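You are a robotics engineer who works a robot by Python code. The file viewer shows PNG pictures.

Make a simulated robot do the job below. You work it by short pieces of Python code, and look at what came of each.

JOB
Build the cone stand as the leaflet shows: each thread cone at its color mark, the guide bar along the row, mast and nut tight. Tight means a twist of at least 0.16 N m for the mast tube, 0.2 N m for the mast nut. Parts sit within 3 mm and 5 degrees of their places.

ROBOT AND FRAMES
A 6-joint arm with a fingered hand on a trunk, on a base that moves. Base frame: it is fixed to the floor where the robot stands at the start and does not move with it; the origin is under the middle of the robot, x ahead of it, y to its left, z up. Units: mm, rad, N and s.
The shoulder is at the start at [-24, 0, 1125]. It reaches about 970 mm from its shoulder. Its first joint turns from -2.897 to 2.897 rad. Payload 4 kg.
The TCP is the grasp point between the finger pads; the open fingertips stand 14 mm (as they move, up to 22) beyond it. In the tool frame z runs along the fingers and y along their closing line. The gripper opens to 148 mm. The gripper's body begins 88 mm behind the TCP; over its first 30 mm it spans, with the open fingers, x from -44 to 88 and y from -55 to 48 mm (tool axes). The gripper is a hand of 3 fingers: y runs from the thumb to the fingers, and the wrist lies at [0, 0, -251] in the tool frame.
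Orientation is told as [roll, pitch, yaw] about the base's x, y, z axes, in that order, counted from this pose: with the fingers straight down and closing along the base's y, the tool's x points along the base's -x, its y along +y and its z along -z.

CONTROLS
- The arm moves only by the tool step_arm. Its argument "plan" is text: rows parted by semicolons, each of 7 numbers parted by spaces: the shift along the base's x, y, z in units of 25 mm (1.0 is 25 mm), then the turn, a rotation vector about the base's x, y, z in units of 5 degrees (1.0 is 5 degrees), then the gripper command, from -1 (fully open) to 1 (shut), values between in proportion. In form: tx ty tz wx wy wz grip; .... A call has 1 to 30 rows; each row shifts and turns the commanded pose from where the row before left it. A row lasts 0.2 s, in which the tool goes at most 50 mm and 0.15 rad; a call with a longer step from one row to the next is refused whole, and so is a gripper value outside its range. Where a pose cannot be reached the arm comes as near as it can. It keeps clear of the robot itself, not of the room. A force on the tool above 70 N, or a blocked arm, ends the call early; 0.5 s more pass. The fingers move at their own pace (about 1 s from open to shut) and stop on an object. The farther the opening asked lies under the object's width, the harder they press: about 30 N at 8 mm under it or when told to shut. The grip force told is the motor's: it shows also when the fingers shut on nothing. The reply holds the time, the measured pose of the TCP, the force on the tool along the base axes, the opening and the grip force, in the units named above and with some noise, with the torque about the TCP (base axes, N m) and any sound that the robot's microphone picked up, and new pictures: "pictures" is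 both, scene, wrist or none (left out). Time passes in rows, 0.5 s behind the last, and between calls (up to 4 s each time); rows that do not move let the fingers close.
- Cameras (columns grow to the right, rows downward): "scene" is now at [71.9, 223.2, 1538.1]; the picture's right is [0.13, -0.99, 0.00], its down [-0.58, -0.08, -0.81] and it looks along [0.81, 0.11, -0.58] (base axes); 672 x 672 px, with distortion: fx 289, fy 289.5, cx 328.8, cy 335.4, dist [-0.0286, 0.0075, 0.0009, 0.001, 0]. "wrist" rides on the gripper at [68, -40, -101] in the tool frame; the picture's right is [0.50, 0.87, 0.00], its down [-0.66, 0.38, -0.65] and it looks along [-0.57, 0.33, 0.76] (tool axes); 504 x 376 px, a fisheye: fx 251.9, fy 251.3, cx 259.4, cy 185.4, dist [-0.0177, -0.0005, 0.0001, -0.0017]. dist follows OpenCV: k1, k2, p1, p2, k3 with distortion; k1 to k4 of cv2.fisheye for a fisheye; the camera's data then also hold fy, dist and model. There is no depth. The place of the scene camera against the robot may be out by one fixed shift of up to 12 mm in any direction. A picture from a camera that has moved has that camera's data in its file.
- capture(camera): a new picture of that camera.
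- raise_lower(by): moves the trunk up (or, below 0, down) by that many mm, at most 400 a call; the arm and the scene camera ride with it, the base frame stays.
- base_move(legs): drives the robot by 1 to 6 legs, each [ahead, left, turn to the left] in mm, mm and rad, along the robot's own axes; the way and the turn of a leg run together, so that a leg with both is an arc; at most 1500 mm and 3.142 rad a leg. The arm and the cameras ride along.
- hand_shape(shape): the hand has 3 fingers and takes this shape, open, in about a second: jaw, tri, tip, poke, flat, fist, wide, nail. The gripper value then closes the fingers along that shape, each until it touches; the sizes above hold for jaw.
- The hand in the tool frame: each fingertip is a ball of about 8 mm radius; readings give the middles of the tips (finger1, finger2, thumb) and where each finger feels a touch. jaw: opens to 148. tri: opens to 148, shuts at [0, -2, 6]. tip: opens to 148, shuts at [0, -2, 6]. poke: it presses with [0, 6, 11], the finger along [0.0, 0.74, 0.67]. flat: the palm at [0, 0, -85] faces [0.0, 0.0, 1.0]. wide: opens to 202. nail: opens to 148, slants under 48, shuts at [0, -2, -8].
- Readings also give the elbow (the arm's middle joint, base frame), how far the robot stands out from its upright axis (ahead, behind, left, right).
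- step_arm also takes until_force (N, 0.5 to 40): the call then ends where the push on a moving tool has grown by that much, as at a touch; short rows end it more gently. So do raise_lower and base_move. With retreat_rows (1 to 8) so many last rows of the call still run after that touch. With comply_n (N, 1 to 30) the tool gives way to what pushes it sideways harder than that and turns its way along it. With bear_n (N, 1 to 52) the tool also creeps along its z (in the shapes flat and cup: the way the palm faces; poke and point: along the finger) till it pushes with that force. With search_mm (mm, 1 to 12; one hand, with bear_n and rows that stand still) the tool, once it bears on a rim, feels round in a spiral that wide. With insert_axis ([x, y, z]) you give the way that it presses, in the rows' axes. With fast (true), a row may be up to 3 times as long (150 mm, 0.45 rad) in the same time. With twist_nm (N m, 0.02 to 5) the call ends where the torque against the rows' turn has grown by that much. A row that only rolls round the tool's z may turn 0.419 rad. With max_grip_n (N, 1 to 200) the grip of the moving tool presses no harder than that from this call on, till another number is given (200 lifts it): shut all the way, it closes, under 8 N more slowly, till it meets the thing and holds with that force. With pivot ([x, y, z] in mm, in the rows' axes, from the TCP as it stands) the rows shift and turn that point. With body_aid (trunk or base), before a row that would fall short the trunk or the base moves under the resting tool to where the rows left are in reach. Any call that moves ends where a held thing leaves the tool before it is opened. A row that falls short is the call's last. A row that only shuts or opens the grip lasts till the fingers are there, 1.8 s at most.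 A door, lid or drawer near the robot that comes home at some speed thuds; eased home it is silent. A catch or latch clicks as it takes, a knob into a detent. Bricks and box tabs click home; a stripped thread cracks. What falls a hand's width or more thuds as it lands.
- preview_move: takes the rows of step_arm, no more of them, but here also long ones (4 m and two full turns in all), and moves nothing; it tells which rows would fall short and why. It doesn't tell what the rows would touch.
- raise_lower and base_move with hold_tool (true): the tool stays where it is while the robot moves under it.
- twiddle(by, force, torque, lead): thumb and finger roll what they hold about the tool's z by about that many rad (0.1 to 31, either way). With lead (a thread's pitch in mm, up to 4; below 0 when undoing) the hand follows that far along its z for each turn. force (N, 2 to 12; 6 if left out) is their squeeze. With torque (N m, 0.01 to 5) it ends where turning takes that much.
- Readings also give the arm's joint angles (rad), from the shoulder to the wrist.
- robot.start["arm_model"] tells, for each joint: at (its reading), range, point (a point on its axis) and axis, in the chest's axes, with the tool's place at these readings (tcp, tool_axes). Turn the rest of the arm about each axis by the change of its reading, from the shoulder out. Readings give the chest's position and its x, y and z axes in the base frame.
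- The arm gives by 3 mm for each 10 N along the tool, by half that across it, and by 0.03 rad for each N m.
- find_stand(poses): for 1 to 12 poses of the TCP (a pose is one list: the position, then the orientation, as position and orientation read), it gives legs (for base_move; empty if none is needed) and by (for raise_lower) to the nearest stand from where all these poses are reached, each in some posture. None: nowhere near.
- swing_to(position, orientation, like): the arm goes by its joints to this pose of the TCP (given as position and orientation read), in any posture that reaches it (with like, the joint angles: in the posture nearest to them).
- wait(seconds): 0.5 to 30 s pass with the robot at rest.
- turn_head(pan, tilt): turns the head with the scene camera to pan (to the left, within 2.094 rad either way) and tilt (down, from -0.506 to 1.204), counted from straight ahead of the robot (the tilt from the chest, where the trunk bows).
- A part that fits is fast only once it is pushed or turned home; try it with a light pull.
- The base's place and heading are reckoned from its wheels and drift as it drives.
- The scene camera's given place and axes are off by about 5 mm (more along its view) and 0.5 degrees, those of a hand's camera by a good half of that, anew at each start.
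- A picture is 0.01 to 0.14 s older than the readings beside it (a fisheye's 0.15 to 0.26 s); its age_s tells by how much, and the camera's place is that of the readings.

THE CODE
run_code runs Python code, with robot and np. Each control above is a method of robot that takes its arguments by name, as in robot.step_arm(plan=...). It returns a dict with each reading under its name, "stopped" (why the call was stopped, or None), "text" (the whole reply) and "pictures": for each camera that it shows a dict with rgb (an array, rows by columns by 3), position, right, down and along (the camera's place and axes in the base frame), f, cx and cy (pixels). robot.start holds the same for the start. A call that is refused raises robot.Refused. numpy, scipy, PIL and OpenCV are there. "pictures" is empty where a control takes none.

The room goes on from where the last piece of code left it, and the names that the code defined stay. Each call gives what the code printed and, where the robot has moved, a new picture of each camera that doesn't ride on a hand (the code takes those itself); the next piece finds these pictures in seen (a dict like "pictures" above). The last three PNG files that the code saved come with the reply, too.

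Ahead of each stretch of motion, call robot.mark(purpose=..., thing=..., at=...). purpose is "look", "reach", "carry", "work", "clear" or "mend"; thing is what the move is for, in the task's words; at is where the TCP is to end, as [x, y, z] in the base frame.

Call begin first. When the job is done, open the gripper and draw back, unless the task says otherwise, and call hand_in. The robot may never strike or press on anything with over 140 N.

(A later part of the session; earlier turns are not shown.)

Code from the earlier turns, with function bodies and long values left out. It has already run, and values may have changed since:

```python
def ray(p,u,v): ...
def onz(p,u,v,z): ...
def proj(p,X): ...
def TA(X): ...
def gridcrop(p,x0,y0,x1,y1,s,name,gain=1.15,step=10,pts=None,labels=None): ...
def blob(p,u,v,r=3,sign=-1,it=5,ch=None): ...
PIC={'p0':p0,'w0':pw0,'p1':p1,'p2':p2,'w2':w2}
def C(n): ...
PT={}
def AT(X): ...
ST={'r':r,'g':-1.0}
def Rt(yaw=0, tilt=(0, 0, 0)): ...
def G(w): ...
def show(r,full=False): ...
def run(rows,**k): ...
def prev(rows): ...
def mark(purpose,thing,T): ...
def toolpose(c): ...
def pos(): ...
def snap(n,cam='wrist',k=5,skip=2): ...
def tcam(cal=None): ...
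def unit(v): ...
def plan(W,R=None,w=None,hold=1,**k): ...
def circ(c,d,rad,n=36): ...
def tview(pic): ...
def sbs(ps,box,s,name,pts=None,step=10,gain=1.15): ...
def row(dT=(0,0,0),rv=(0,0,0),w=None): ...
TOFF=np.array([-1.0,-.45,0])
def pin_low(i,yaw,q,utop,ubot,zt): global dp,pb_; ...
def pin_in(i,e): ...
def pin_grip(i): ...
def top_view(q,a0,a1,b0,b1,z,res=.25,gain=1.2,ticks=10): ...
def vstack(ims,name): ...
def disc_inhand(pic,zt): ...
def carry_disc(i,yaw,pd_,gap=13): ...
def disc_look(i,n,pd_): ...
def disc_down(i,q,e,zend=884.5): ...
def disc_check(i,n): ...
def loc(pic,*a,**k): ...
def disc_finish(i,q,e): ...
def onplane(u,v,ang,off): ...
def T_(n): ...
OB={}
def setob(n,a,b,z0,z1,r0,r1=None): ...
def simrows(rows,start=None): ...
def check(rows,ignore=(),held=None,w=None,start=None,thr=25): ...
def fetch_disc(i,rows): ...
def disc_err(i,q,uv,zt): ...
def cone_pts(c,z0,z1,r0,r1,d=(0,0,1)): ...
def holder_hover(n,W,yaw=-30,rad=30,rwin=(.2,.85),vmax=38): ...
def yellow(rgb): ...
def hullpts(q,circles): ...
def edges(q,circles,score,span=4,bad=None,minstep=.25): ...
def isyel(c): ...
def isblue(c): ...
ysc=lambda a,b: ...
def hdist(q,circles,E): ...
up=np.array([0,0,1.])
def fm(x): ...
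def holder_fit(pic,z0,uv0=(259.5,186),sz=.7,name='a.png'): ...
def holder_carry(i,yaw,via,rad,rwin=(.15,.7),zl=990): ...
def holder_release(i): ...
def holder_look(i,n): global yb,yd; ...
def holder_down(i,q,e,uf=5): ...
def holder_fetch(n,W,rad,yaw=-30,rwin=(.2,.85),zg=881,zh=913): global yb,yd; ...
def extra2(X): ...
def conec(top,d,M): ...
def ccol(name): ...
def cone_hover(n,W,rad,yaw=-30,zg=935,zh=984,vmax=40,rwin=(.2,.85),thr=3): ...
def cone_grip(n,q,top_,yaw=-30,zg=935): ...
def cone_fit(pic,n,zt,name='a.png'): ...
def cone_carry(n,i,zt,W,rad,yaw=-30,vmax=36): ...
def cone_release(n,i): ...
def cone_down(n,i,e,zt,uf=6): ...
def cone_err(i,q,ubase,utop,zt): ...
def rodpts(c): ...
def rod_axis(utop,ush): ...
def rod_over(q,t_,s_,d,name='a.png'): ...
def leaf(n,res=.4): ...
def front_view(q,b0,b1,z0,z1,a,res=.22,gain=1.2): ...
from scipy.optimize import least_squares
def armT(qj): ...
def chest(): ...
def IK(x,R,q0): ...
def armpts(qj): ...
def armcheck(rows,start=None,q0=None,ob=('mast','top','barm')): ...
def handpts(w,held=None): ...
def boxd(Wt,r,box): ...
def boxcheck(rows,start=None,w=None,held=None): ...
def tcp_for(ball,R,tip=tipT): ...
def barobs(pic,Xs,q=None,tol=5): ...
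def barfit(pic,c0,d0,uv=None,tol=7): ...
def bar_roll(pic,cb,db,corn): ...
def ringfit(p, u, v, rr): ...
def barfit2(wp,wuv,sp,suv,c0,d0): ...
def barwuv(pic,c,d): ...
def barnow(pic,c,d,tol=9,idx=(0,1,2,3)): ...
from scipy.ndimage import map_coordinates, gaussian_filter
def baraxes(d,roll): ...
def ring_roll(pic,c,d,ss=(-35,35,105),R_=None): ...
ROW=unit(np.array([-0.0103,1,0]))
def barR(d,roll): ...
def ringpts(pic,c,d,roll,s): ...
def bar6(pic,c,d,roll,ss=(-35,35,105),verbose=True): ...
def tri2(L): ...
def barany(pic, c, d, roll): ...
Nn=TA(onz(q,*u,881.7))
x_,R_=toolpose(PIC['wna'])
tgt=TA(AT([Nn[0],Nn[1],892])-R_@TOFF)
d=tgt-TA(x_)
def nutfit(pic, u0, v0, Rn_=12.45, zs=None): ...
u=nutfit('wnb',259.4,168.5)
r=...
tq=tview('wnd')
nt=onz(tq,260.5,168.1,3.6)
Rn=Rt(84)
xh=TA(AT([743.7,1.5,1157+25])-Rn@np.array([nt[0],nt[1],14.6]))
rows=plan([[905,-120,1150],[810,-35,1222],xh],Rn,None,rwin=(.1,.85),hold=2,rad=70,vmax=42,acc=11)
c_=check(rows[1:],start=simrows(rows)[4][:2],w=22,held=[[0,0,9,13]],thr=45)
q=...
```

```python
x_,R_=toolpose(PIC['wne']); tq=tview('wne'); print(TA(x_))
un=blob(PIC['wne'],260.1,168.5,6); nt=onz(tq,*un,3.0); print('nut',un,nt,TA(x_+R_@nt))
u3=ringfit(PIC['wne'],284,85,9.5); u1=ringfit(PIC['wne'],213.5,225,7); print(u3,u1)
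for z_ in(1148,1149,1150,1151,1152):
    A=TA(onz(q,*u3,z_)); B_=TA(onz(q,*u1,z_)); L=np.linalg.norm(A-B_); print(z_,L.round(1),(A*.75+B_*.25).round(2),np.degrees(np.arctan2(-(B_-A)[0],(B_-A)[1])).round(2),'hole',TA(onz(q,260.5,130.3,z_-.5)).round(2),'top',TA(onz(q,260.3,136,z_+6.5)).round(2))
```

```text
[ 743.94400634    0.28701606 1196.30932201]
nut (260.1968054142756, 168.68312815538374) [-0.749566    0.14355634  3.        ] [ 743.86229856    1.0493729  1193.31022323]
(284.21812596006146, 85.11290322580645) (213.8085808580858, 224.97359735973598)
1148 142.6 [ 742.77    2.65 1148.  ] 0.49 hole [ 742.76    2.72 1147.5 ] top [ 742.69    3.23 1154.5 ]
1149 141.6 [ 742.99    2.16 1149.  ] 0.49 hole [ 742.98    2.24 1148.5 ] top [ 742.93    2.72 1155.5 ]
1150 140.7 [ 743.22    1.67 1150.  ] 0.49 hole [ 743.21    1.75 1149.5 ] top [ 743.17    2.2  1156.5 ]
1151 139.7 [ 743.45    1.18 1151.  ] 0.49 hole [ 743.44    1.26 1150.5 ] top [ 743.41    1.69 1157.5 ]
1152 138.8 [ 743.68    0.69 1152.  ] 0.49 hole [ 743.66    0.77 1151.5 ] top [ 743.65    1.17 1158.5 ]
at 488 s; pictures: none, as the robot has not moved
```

```python
z_h=TA(x_)[2]; zrep=pos()[2]
rows=[row([-.45,.4,-5]),row([0,0,-7]),row([0,0,-6]),row([0,0,-4])]+[row([0,0,-1])]*8
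r=run(rows,until_force=2.5)
r=robot.wait(seconds=0.5); show(r)
snap('wnf'); q=C('wnf'); x_,R_=toolpose(PIC['wnf']); print(TA(x_))
gridcrop(q,0,0,504,376,2.5,'a.png',step=20); gridcrop(q,225,115,295,195,10,'b.png',step=5,gain=1.5)
```

```text
t 490.8 T [ 743.8    1.2 1168.5] yaw 84.4 zax [-0.22  0.14] F [1.1 0.1 1.4] M [ 0.032 -0.031 -0.01 ] w 22.2 ff 16.3 stop stopped in row 12: the force on the tool changed by as much as was asked; the commanded pose now lies on the row's line, as far along as the tool got
   tips [[16.3, 8.7, 5.1], [-15.0, 8.9, 4.9], [1.2, -17.0, 5.4]] q [-0.141, -0.012, 0.0, 1.773, -0.017, 1.251, -2.896]
   | touch: [[12.2, 5.5, 5.0], [-11.4, 7.8, 5.2], [-0.3, -11.9, 5.0]]
   | joints allow a turn about the tool's z of: [5.76, 0.0]
   | stopped in row 12: the force on the tool changed by as much as was asked; the commanded pose now lies on the row's line, as far along as the tool got
t 491.3 T [ 743.8    1.2 1168.4] yaw 84.4 zax [-0.22  0.14] F [0.2 0.7 1. ] M [0.035 0.01  0.03 ] w 22.3 ff 16.2 stop None
   tips [[16.3, 8.7, 5.1], [-15.0, 8.9, 4.9], [1.2, -17.0, 5.4]] q [-0.141, -0.012, 0.0, 1.773, -0.017, 1.251, -2.896]
   | mean force: [-0.29, -0.22, 1.44]
   | touch: [[11.4, 5.8, 4.7], [-10.8, 5.6, 5.6], [-0.2, -12.1, 5.7]]
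[ 742.72265738    0.10573    1168.28848441]
at 491 s; pictures: scene, a.png, b.png
```

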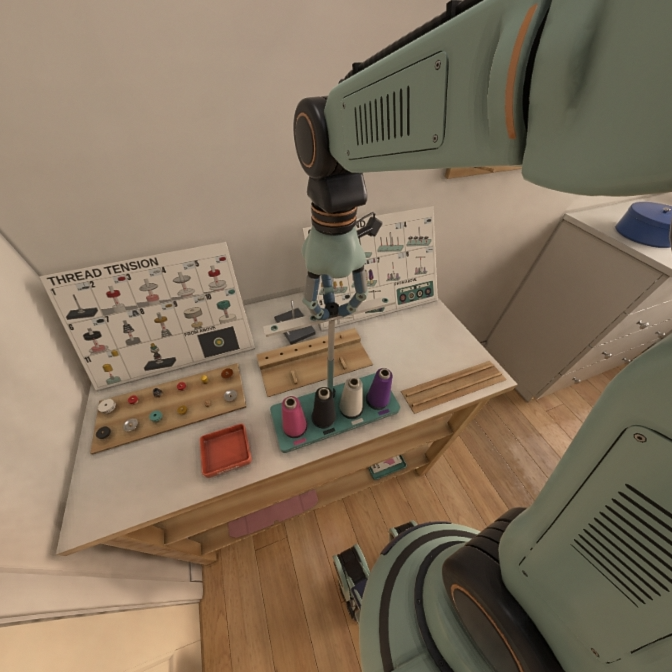

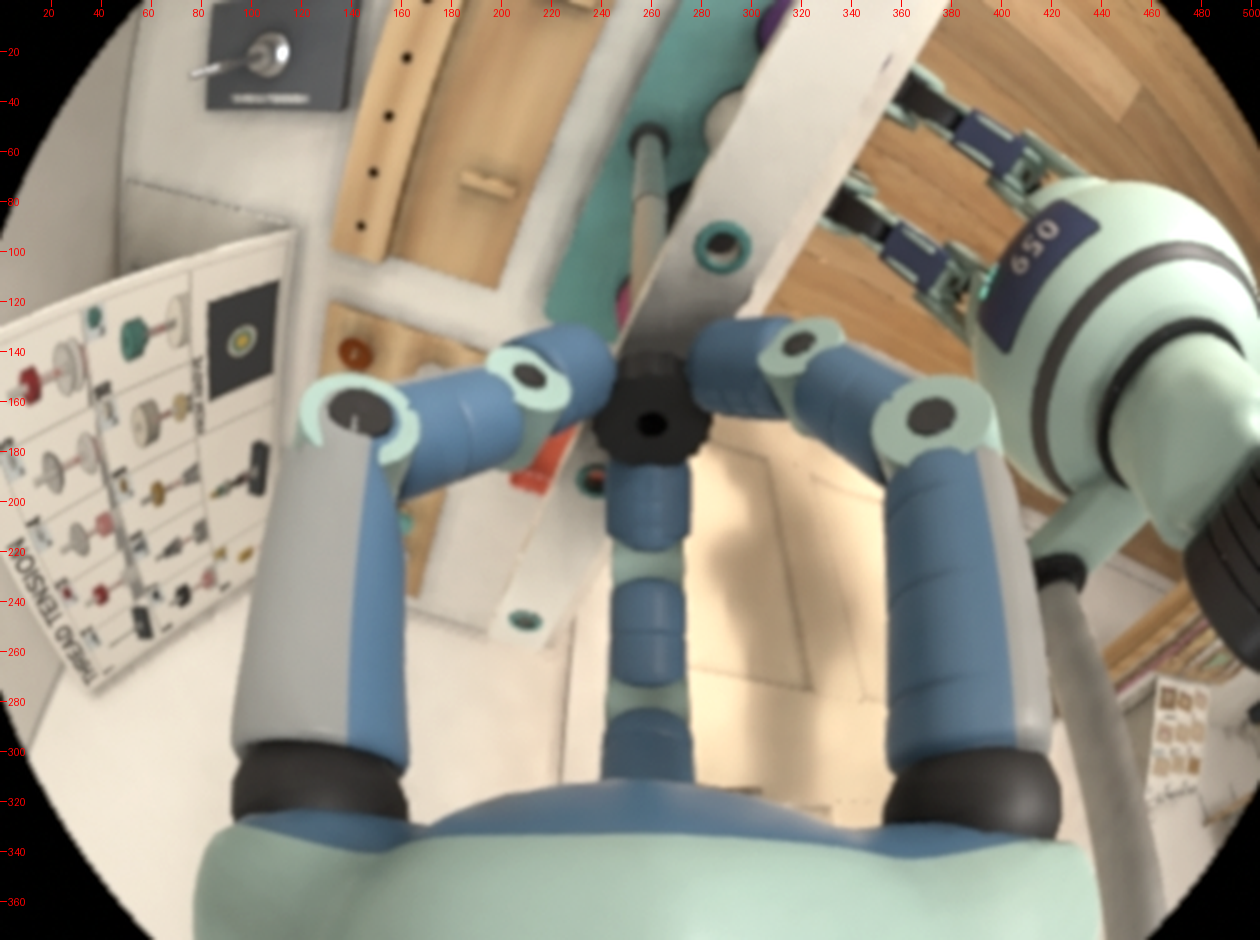

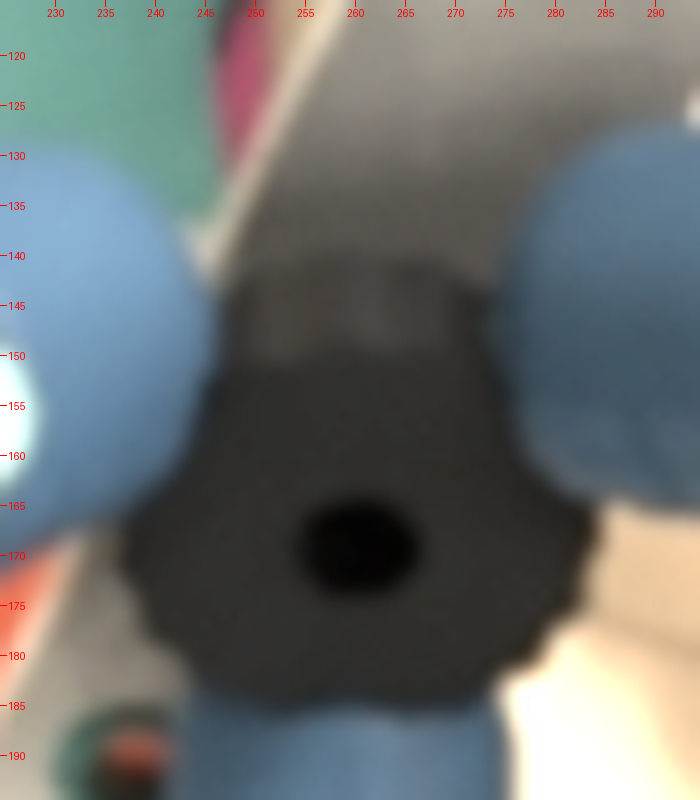

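```python
def barlevel(pic,guess_z=1150.7,verbose=True):
    # level bar seen from the hand: its centre in the tool frame from the visible eyelets
    q=C(pic); x_,R_=toolpose(PIC[pic]); obs=[]; a=PIC[pic]['rgb'].astype(float)
    for s in(-105,-35,35,105):
        X=AT(np.array([743.4,1.3,guess_z])+BARD[0]*s); u,v=proj(q,X)[0]; rr=6*q['f']/np.linalg.norm(X-q['position'])
        if not(rr+4<u<500-rr and rr+4<v<300): continue
        try: w_=ringfit(PIC[pic],u,v,rr+2); w_=ringfit(PIC[pic],*w_,rr)
        except Exception: continue
        obs.append((s,w_,np.hypot(w_[0]-u,w_[1]-v)))
    print([(s,np.round(w_,1),round(e,1)) for s,w_,e in obs]); return obs
BARD=[ROW.copy()]
def barpose(pic,obs):
    q=C(pic); x_,R_=toolpose(PIC[pic])
    f=lambda v:(proj(q,[AT(v[:3]+np.array([-np.sin(v[3]),np.cos(v[3]),0])*s) for s,w_ in obs])-np.array([w_ for s,w_ in obs])).ravel()
    s=least_squares(f,[743.4,1.3,1150.7,0]); c=R_.T@(AT(s.x[:3])-x_); print('bar centre',s.x[:3].round(1),'in tool',c.round(1),'yaw err',(np.degrees(s.x[3])-.59).round(1)); return c
o=barlevel('wnf'); barpose('wnf',[(s,w_) for s,w_,e in o if s in(-35,105)])
def rollrows(angs,w=None,dz=0):
    z=np.array([0,0,-1.]); g=ST['g'] if w is None else G(w)
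    return [[0,0,dz/len(angs)/25,*(z*np.degrees(a)/5),g] for a in angs]
def prof(total,vmax=.41,acc=.14):
    n=1
    while True:
        v=np.minimum(np.minimum((np.arange(n)+.8)*acc,(n-np.arange(n)-.2)*acc),vmax)
        if v.sum()>=abs(total): return list(v*total/v.sum())
        n+=1
rows=[row([0,0,-.5])]+rollrows(prof(5.65))+[row()]
prev(rows)
mark('work','mast nut',[743.6,1.2,1166.5])
r=run(rows,twist_nm=0.15)
r=robot.wait(seconds=0.5); show(r)
snap('wng'); q=C('wng'); print(TA(toolpose(PIC['wng'])[0])); barlevel('wng')
gridcrop(q,0,0,504,376,2.5,'a.png',step=20); sbs([tview('wnf'),tview('wng')],[(225,115,295,195)]*2,10,'b.png',([],[]),5,1.5)
```

```text
[(-35, array([288.6,  98.5]), np.float64(3.3)), (35, array([237.3, 192.1]), np.float64(2.6)), (105, array([209.7, 248. ]), np.float64(2.1))]
bar centre [ 742.9   -0.1 1149.6] in tool [ 0.2 -0.3 18.7] yaw err -0.0
every row is in reach
fingertips at the last pose, as now bent (base frame): [[713.0, 210.0, 1163.0], [690.0, 231.0, 1163.0], [719.0, 240.0, 1163.0]]
t 495.2 T [ 742.5    1.2 1168.7] yaw 120.5 zax [0.2  0.12] F [ 0.3  0.4 -0.7] M [0.047 0.016 0.04 ] w 22.3 ff 15.6 stop None
   tips [[16.3, 8.7, 5.1], [-15.5, 8.7, 5.4], [1.2, -17.0, 5.4]] q [-0.141, -0.017, 0.0, 1.784, -0.019, 1.241, 2.759]
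   | touch: [[12.8, 6.5, 5.1], [-11.1, 5.3, 4.8], [-0.2, -12.2, 5.7]]
   | joints allow a turn about the tool's z of: [0.175, -5.76]
t 495.7 T [ 742.6    1.1 1168.7] yaw 120.6 zax [ 0.24 -0.06] F [-0.1  0.3  0.1] M [-0.003 -0.01  -0.02 ] w 22.3 ff 15.5 stop None
   tips [[16.3, 8.7, 5.1], [-15.5, 8.7, 5.4], [1.2, -17.0, 5.4]] q [-0.141, -0.017, 0.0, 1.782, -0.019, 1.241, 2.756]
   | mean force: [0.39, 0.14, -0.09]
   | touch: [[12.2, 5.8, 4.6], [-10.3, 6.3, 4.9], [0.8, -11.8, 6.3]]
[ 743.34162967    0.01642367 1169.11201329]
[(-105, array([426.7,  85.8]), np.float64(6.6)), (-35, array([318.3, 133. ]), np.float64(7.6)), (35, array([212.9, 170.7]), np.float64(6.3)), (105, array([142.5, 209.1]), np.float64(3.8))]
at 496 s; pictures: scene, a.png, b.png
```

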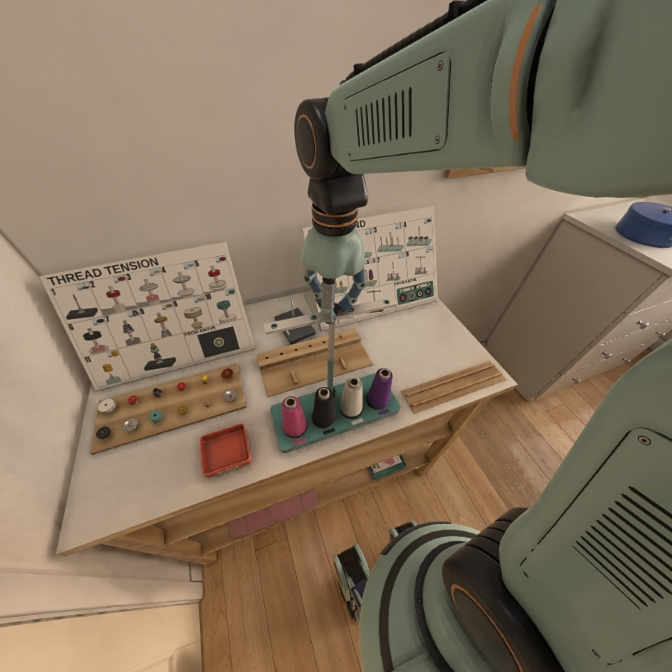

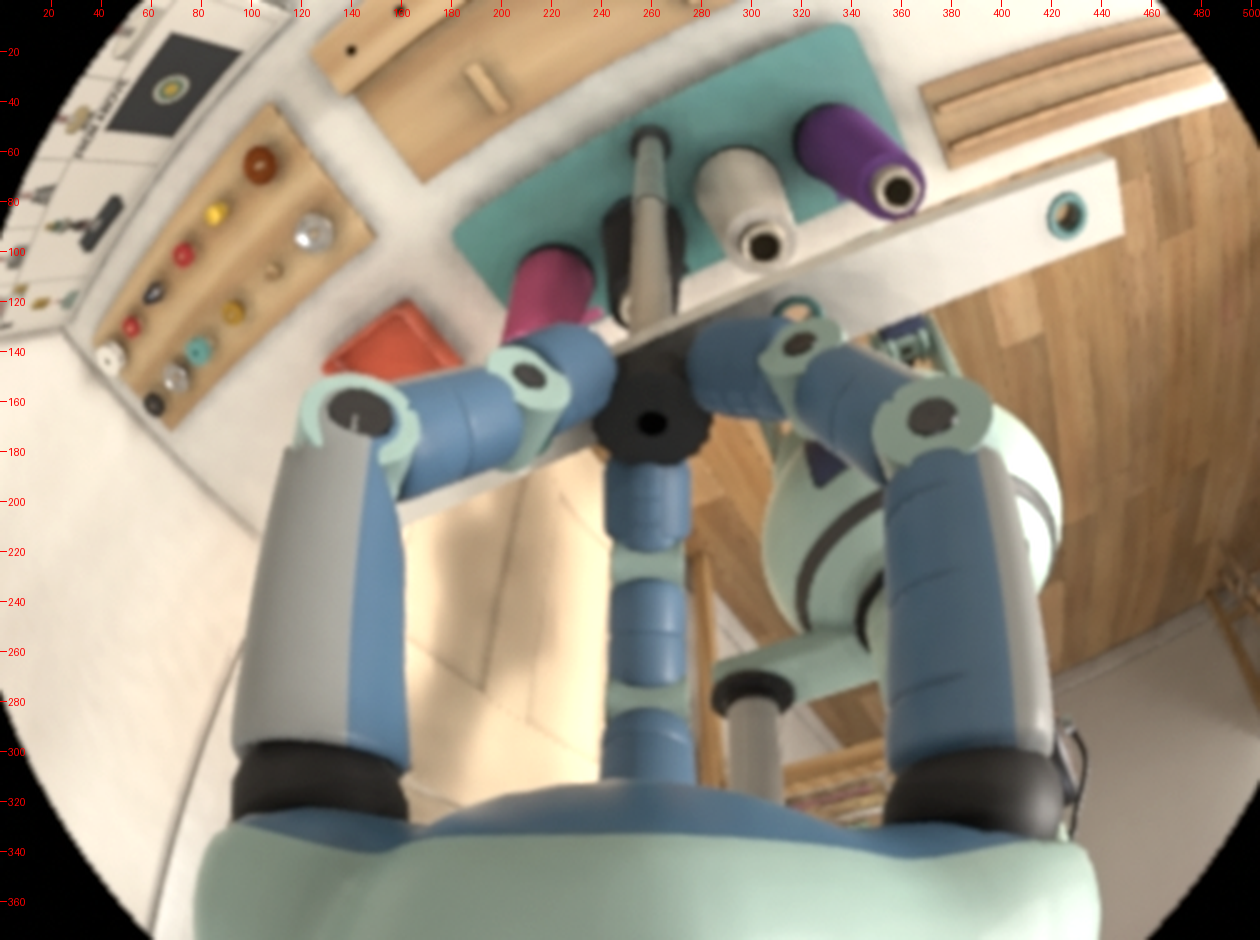

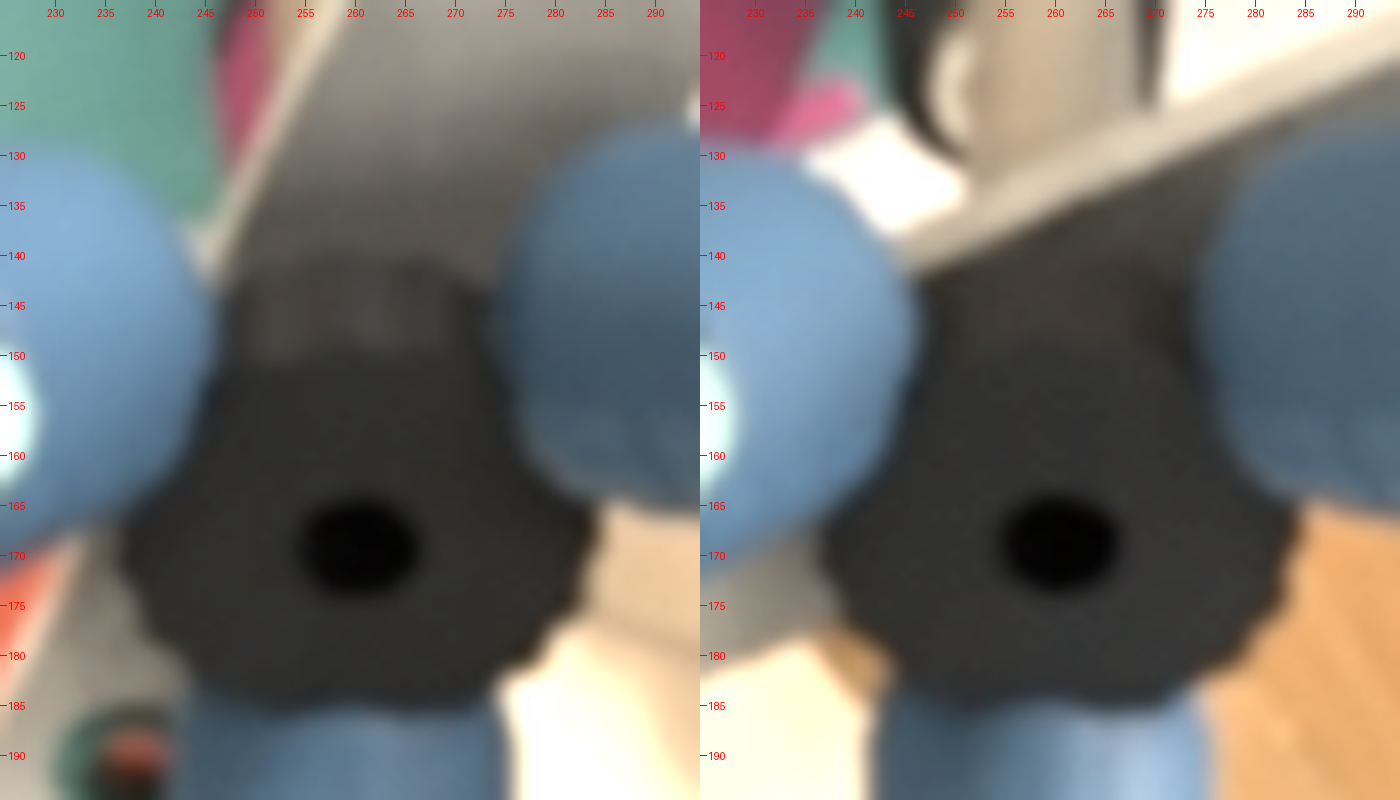

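```python
def baryaw(sp,guess=0):
    qs=C(sp); out=[]
    for s in(105,-105):
        X=AT(np.array([743.4,1.3,1150])+np.array([-np.sin(np.radians(guess+.59)),np.cos(np.radians(guess+.59)),0])*s); u,v=proj(qs,X)[0]
        w_=blob(PIC[sp],u,v,3.5); out.append(TA(onz(qs,*w_,1150)))
    d=out[0]-out[1]; y=np.degrees(np.arctan2(-d[0],d[1]))-.59; print(sp,'bar ends',out[0].round(1),out[1].round(1),'len',np.linalg.norm(d).round(1),'yaw err',y.round(2)); return y
snap('sng','scene',k=6,skip=0); baryaw('sne'); y=baryaw('sng')
def q7(): return ST['r']['joint angles'][6]
def regrip(dz=0,to=-2.88,gn=16):
    rows=[row(w=35)]+rollrows(prof(to-q7()),w=35)+([row([0,0,dz],w=35)] if dz else [])+[row(w=8)]
    return run(rows,max_grip_n=gn)
def stroke(tn=.13,vmax=.41,to=2.85):
    return run(rollrows(prof(to-q7(),vmax))[:29]+[row()],twist_nm=tn)
k=1
while k<3 and abs(y)<3:
    k+=1; r=regrip(-.7)
    if not 19<r['grip_width']<26: print('grip?'); break
    r=stroke(); snap('wn%d'%k); snap('sn%d'%k,'scene',k=6,skip=0); y=baryaw('sn%d'%k,y); print('nut hole',np.round(blob(PIC['wn%d'%k],260.3,168,6),2))
    if r['stopped']: break
sbs([tview('wng'),tview('wn%d'%k)],[(225,115,295,195)]*2,10,'b.png',([],[]),5,1.5)
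```

```text
sne bar ends [ 743.3  103.9 1150. ] [ 743.5 -104.5 1150. ] len 208.4 yaw err -0.55
sng bar ends [ 747.6  103.6 1150. ] [ 738.7 -105.  1150. ] len 208.8 yaw err -3.03
Traceback (most recent call last):
  File "code156", line 21, in <module>
    sbs([tview('wng'),tview('wn%d'%k)],[(225,115,295,195)]*2,10,'b.png',([],[]),5,1.5)
                      ~~~~~^^^^^^^^^^
  File "code25", line 6, in tview
    q=tcam(); q['rgb']=PIC[pic]['rgb']; return q
                       ~~~^^^^^
KeyError: 'wn1'
at 496 s; pictures: none, as the robot has not moved
```

```python
r=regrip(-.5); snap('wn2a'); snap('sn2a','scene',k=6,skip=0); y=baryaw('sn2a',y); print('nut hole',np.round(blob(PIC['wn2a'],260.3,168,6),2))
o=barlevel('wn2a'); 
if 19<r['grip_width']<26:
    r=stroke(); snap('wn2'); snap('sn2','scene',k=6,skip=0); y=baryaw('sn2',y); print('nut hole',np.round(blob(PIC['wn2'],260.3,168,6),2))
    sbs([tview('wn2a'),tview('wn2')],[(195,75,325,215)]*2,5.5,'b.png',([],[]),10,1.5)
```

```text
t 502.0 T [ 743.6    2.  1167.2] yaw 83.4 zax [-0.14 -0.21] F [-0.1  1.  -2. ] M [-0.003  0.022  0.03 ] w 24.5 ff 16.2 stop None
   tips [[16.3, 8.7, 5.1], [-14.6, 8.0, 5.6], [1.2, -17.0, 5.4]] q [-0.143, -0.014, 0.0, 1.778, -0.023, 1.246, -2.875]
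   | touch: [[11.9, 6.5, 5.0], [-11.1, 6.2, 4.4], [0.4, -12.4, 4.9]]
   | joints allow a turn about the tool's z of: [5.76, 0.0]
sn2a bar ends [ 749.1  103.3 1150. ] [ 738.9 -104.9 1150. ] len 208.4 yaw err -3.4
nut hole [260.01 168.94]
[(-35, array([290.4,  99.2]), np.float64(3.9)), (35, array([233.7, 194.4]), np.float64(4.7)), (105, array([205.1, 249.1]), np.float64(6.0))]
t 505.7 T [ 743.9    2.  1167.4] yaw 115.6 zax [-0.18  0.11] F [-0.1 -0.5  0.8] M [0.003 0.01  0.02 ] w 24.8 ff 15.8 stop None
   tips [[14.9, 9.2, 4.1], [-16.5, 7.9, 5.4], [1.2, -17.0, 5.4]] q [-0.14, -0.012, 0.0, 1.777, -0.017, 1.246, 2.843]
   | touch: [[10.8, 7.3, 3.8], [-11.6, 5.6, 5.5], [0.0, -12.4, 4.8]]
   | joints allow a turn about the tool's z of: [0.175, -5.76]
sn2 bar ends [ 754.9   94.5 1150. ] [ 726.4  -86.4 1150. ] len 183.1 yaw err -9.56
nut hole [259.56 169.32]
at 506 s; pictures: scene, b.png
```

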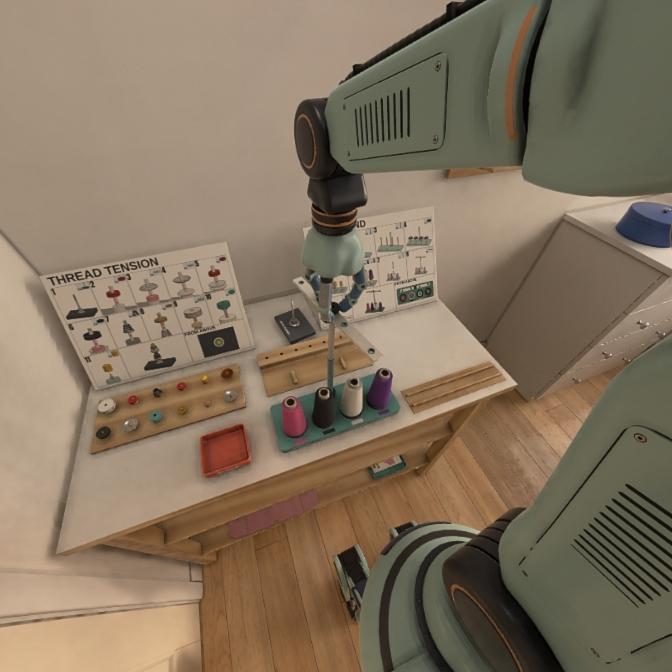

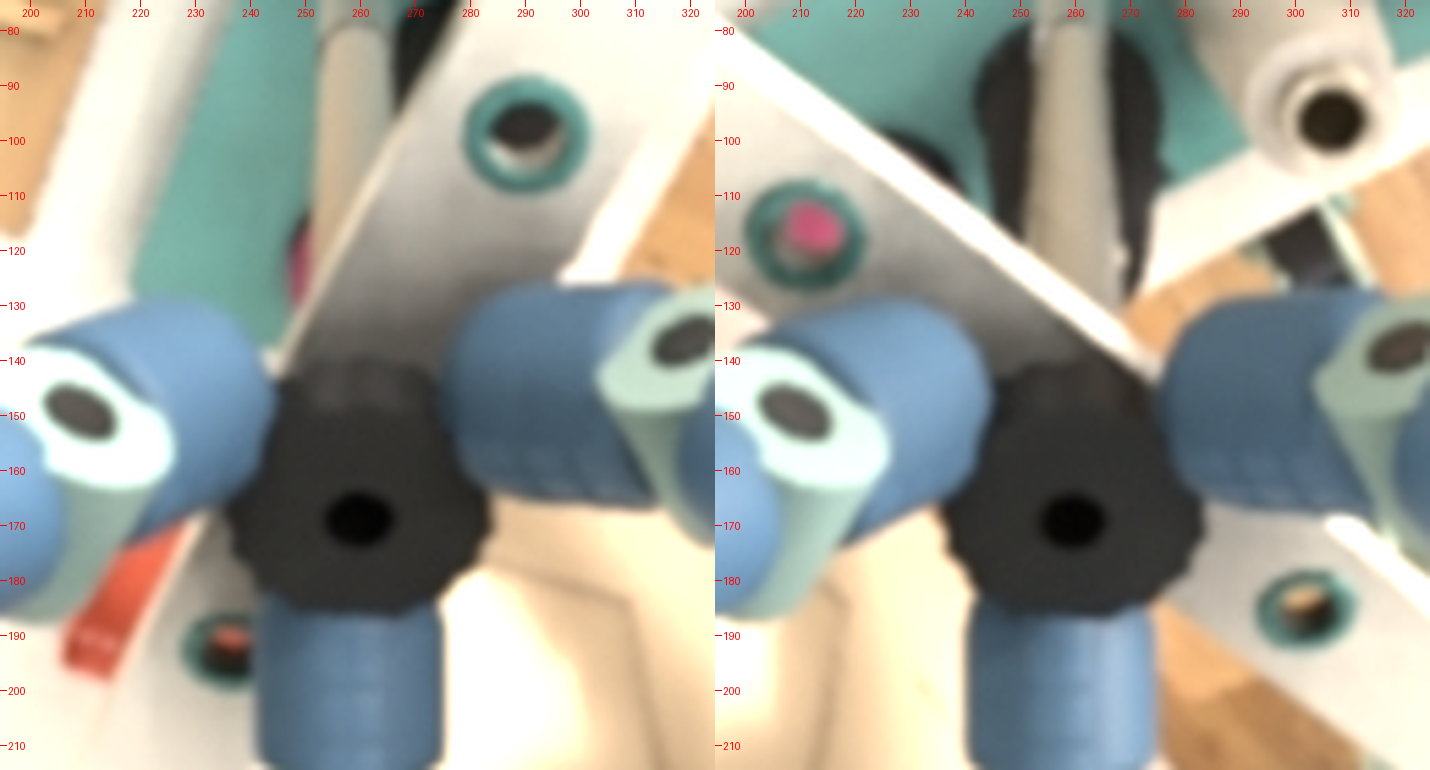

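```python
gridcrop(C('wn2'),0,0,504,376,2.5,'a.png',step=20)
snap('sn2','scene',k=16,skip=0)
sbs([C('sne'),C('sn2a'),C('sn2')],[(300,275,370,345)]*3,7,'b.png',([],[],[]),10,1.2)
barpose('wn2a',[(-35,(290.4,99.2)),(105,(205.1,249.1))])
r=robot.wait(seconds=0.5); show(r)
```

```text
bar centre [ 743.9   -0.4 1152.2] in tool [ 0.9 -1.1 16.1] yaw err -2.7
t 506.2 T [ 743.9    2.  1167.4] yaw 115.7 zax [-0.18  0.11] F [-0.8 -0.8  0. ] M [ 0.01  -0.035 -0.01 ] w 24.8 ff 16.4 stop None
   tips [[14.9, 9.2, 4.1], [-16.5, 7.9, 5.4], [1.2, -17.0, 5.4]] q [-0.14, -0.014, 0.0, 1.778, -0.019, 1.246, 2.84]
   | mean force: [-0.45, 0.23, 0.05]
   | touch: [[10.7, 6.9, 3.3], [-11.0, 5.6, 5.5], [-0.1, -11.8, 5.2]]
at 506 s; pictures: scene, a.png, b.png
```

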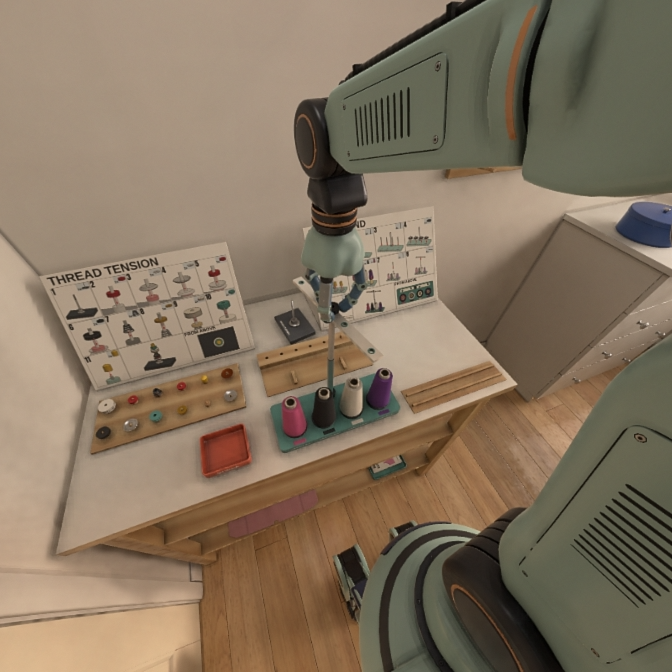

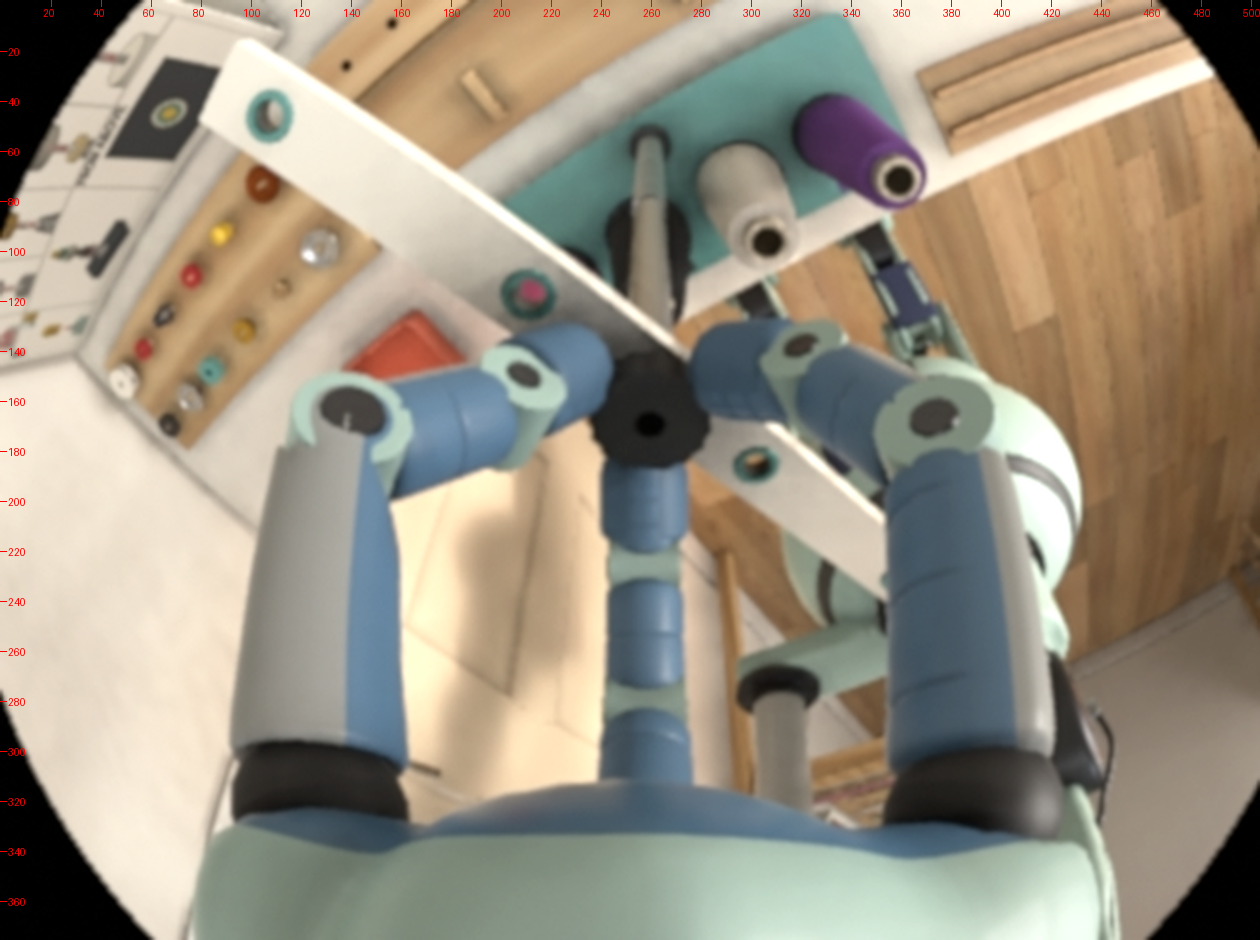

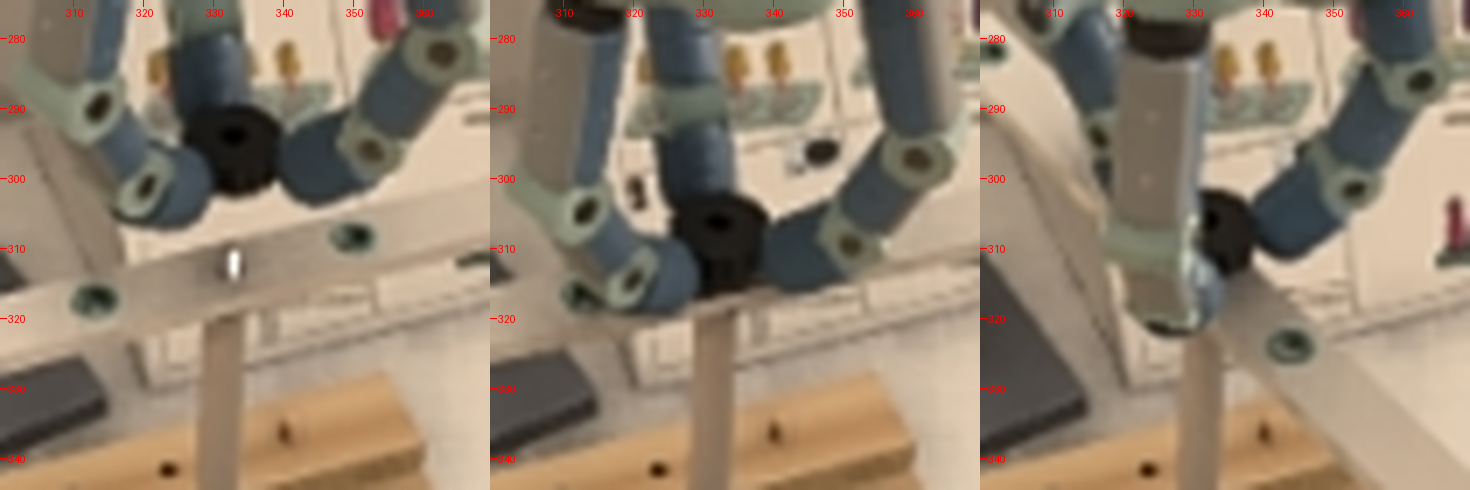

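```python
tq=tview('wn2')
w3=[ringfit(PIC['wn2'],107.5,46,10),ringfit(PIC['wn2'],211,117,11),None,ringfit(PIC['wn2'],302,185.5,9),None]
c0=np.array([0,0,17.]); d0=unit(onz(tq,*w3[0],17)-onz(tq,*w3[3],17))
c1,d1=barfit2('wn2',w3,None,None,c0,d0)
c1,d1,r1=bar6('wn2',c1,d1,0,ss=(35,-35,105))
for n in('wnf','wng','wn2a','wn2'):
    x_,R_=toolpose(PIC[n]); q_=C(n)
    print(n,TA(x_).round(1),'nut hole',np.round(blob(PIC[n],260.3,168.5,6),2))
# height of the hand from fixed things: cone tops and the mast's foot
for n,pts in(('wng',[(305,98),(359,75.5)]),('wn2',[(306.5,96.2),(359.5,71)])):
    q_=C(n); X=[TA(onz(q_,*blob(PIC[n],u,v,6),984)) for u,v in pts]; print(n,np.round(X,1),np.linalg.norm(X[0]-X[1]).round(2))
for n in('sna','sne','sng','sn2a','sn2'):
    q_=C(n); print(n,[np.round(blob(PIC[n],u,v,2.5),2) for u,v in((323.5,341.5),(323.5,392.5),(353.5,382))], np.round(blob(PIC[n],332.3,306,2.2),2))
```

```text
Traceback (most recent call last):
  File "code159", line 5, in <module>
    c1,d1=barfit2('wn2',w3,None,None,c0,d0)
          ~~~~~~~^^^^^^^^^^^^^^^^^^^^^^^^^^
  File "code124", line 14, in barfit2
    tq=tview(wp); S=np.array([105,35,0,-35,-105.]); x_,R_=toolpose(PIC[wp]); qs=C(sp) if sp else None
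  File "code25", line 6, in tview
    q=tcam(); q['rgb']=PIC[pic]['rgb']; return q
  File "code18", line 24, in tcam
    q=dict(w3); q['position']=HE_p.copy(); q['right'],q['down'],q['along']=HE_R.T; return corr(q,cal)
TypeError: cannot convert dictionary update sequence element #2 to a sequence
at 506 s; pictures: none, as the robot has not moved
```

```python
rr3=w3; w3=PIC['w3']; print(np.allclose(tcam()['position'],tq['position']))
c1,d1=barfit2('wn2',rr3,None,None,c0,d0)
c1,d1,r1=bar6('wn2',c1,d1,0,ss=(35,-35,105))
for n in('wnf','wng','wn2a','wn2'):
    x_,R_=toolpose(PIC[n]); q_=C(n)
    print(n,TA(x_).round(1),'nut hole',np.round(blob(PIC[n],260.3,168.5,6),2))
for n,pts in(('wng',[(305,98),(359,75.5)]),('wn2',[(306.5,96.2),(359.5,71)])):
    q_=C(n); X=[TA(onz(q_,*blob(PIC[n],u,v,6),984)) for u,v in pts]; print(n,np.round(X,1),np.linalg.norm(X[0]-X[1]).round(2))
for n in('sna','sne','sng','sn2a','sn2'):
    q_=C(n); print(n,[np.round(blob(PIC[n],u,v,2.5),2) for u,v in((323.5,341.5),(323.5,392.5),(353.5,382))], np.round(blob(PIC[n],332.3,306,2.2),2))
```

```text
True
bar wn2 centre [-0.7   0.53 16.75] az -78.26 droop 0.23 at grip [-17.99  83.75  16.41] res [ 0.  -0.1 -0.1  0.1  0.1 -0.1]
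   ends [array([ 862.6,   29.3, 1151. ]), array([ 744.1,    0.4, 1151.6]), array([ 625.6,  -28.6, 1152.3])]
wn2 c [-0.7   0.52 16.9 ] az -78.2 droop 0.1 roll -5.0 R [5.8  5.91 5.79] rms 0.08 | world [ 744.1    0.4 1151.5] yaw err -76.9 tilt [-1.3  4.9]
wnf [ 742.7    0.1 1168.3] nut hole [260.57 169.29]
wng [ 743.3    0.  1169.1] nut hole [260.51 168.9 ]
wn2a [ 743.     0.6 1168.3] nut hole [260.01 168.94]
wn2 [ 744.9   -0.  1168.4] nut hole [259.56 169.32]
wng [[ 691.4  -32.4  984. ]
 [ 690.4 -105.2  984. ]] 72.78
wn2 [[ 691.2  -30.5  984. ]
 [ 687.4 -103.   984. ]] 72.53
sna [array([323.57, 341.74]), array([323.86, 392.08]), array([353.79, 381.49])] [335.09 305.75]
sne [array([323.58, 341.74]), array([323.99, 392.11]), array([353.9 , 381.55])] [331.03 310.9 ]
sng [array([323.58, 341.73]), array([323.91, 392.15]), array([353.87, 381.51])] [336.29 306.25]
sn2a [array([323.58, 341.73]), array([323.96, 392.13]), array([353.94, 381.55])] [332.11 306.33]
sn2 [array([323.56, 341.74]), array([323.87, 392.14]), array([353.94, 381.55])] [332.76 306.  ]
at 506 s; pictures: none, as the robot has not moved
```

```python
def baryaw(sp,guess=None):
    qs=C(sp); a=PIC[sp]['rgb'].astype(float); g=gaussian_filter((a[...,1]-a[...,0])/(a.sum(2)/3+20),.8); gl=gaussian_filter(a.sum(2)/3,.7)
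    def P(y,s): return AT(np.array([743.4,1.0,1150.3])+np.array([-np.sin(np.radians(y+.59)),np.cos(np.radians(y+.59)),0])*s)
    best=None
    for y in (np.arange(-90,90,1.) if guess is None else guess+np.arange(-12,12.1,1)):
        sc=0
        for s in(-105,105,-35,35):
            uv=proj(qs,[P(y,s),P(y,s+11),P(y,s-11)]); v=map_coordinates(g,[uv[:,1],uv[:,0]],order=1); l=map_coordinates(gl,[uv[:,1],uv[:,0]],order=1)
            sc+=np.clip(v[0]-max(v[1:]),0,.25)*(1 if abs(s)>50 else .4)*(min(l[1:])>l[0])
        if best is None or sc>best[0]: best=(sc,y)
    y=best[1]; out=[]
    for s in(105,-105):
        u,v=proj(qs,P(y,s))[0]; out.append(TA(onz(qs,*blob(PIC[sp],u,v,3.2),1150.3)))
    d=out[0]-out[1]; y2=np.degrees(np.arctan2(-d[0],d[1]))-.59; print(sp,'search',y,round(best[0],2),'ends',out[0].round(1)[:2],out[1].round(1)[:2],'len',np.linalg.norm(d).round(1),'yaw err',y2.round(2)); return y2 if abs(np.linalg.norm(d)-209)<4 else y
for n in('sne','sng','sn2'): y=baryaw(n)
def regrip(dz=0,to=-2.88,gn=16):
    rows=[row([0,0,max(dz,0)],w=28),row(w=35)]+rollrows(prof(to-q7()),w=35)+([row([0,0,dz],w=35)] if dz<0 else [])+[row(w=8)]
    return run(rows,max_grip_n=gn)
def look(k):
    snap('wn'+k); snap('sn'+k,'scene',k=6,skip=0); y=baryaw('sn'+k); print('   nut hole',np.round(blob(PIC['wn'+k],260.3,167.5,6),2),'z',TA(toolpose(PIC['wn'+k])[0]).round(1)); return y
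r=regrip(1.5); y=look('3a')
if 19<r['grip_width']<27:
    r=stroke(); y=look('3')
    gridcrop(C('wn3'),0,0,504,376,2.5,'a.png',step=20)
    sbs([tview('wn3a'),tview('wn3')],[(195,75,325,215)]*2,5.5,'b.png',([],[]),10,1.5)
```

```text
sne search -1.0 0.36 ends [743.1 103.9] [ 743.2 -104.3] len 208.2 yaw err -0.56
sng search -3.0 0.3 ends [747.4 103.6] [ 738.4 -104.8] len 208.7 yaw err -3.05
sn2 search -76.0 0.26 ends [845.2  27.5] [644.5 -30. ] len 208.8 yaw err -74.6
t 512.0 T [ 744.     1.9 1169.8] yaw 83.4 zax [ 0.11 -0.01] F [ 0.3 -0.2  0.7] M [0.009 0.06  0.   ] w 23.0 ff 14.2 stop None
   tips [[15.6, 9.3, 4.6], [-14.6, 8.6, 6.2], [0.1, -17.2, 5.6]] q [-0.141, -0.016, 0.0, 1.775, -0.021, 1.25, -2.876]
   | touch: [[10.9, 7.5, 4.6], [-10.9, 5.9, 6.4], [0.9, -12.5, 4.5]]
   | joints allow a turn about the tool's z of: [5.76, 0.0]
sn3a search -76.0 0.33 ends [845.1  27.2] [644.1 -29.6] len 208.9 yaw err -74.81
   nut hole [259.29 166.67] z [ 742.2    0.8 1169.7]
t 515.8 T [ 743.9    2.  1169.4] yaw 115.1 zax [0.24 0.17] F [-0.5  0.3  0.2] M [ 0.026 -0.019  0.02 ] w 23.0 ff 15.9 stop None
   tips [[15.0, 9.1, 5.3], [-16.1, 8.1, 6.0], [0.1, -17.2, 5.6]] q [-0.14, -0.017, 0.0, 1.777, -0.017, 1.246, 2.85]
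   | touch: [[11.1, 6.9, 5.2], [-11.2, 5.1, 5.9], [-0.1, -12.3, 5.0]]
   | joints allow a turn about the tool's z of: [0.0, -5.76]
sn3 search 70.0 0.15 ends [645.6  32.9] [834.8 -24.2] len 197.6 yaw err 72.62
   nut hole [259.31 167.  ] z [ 744.5    0.  1169.6]
at 516 s; pictures: scene, a.png, b.png
```

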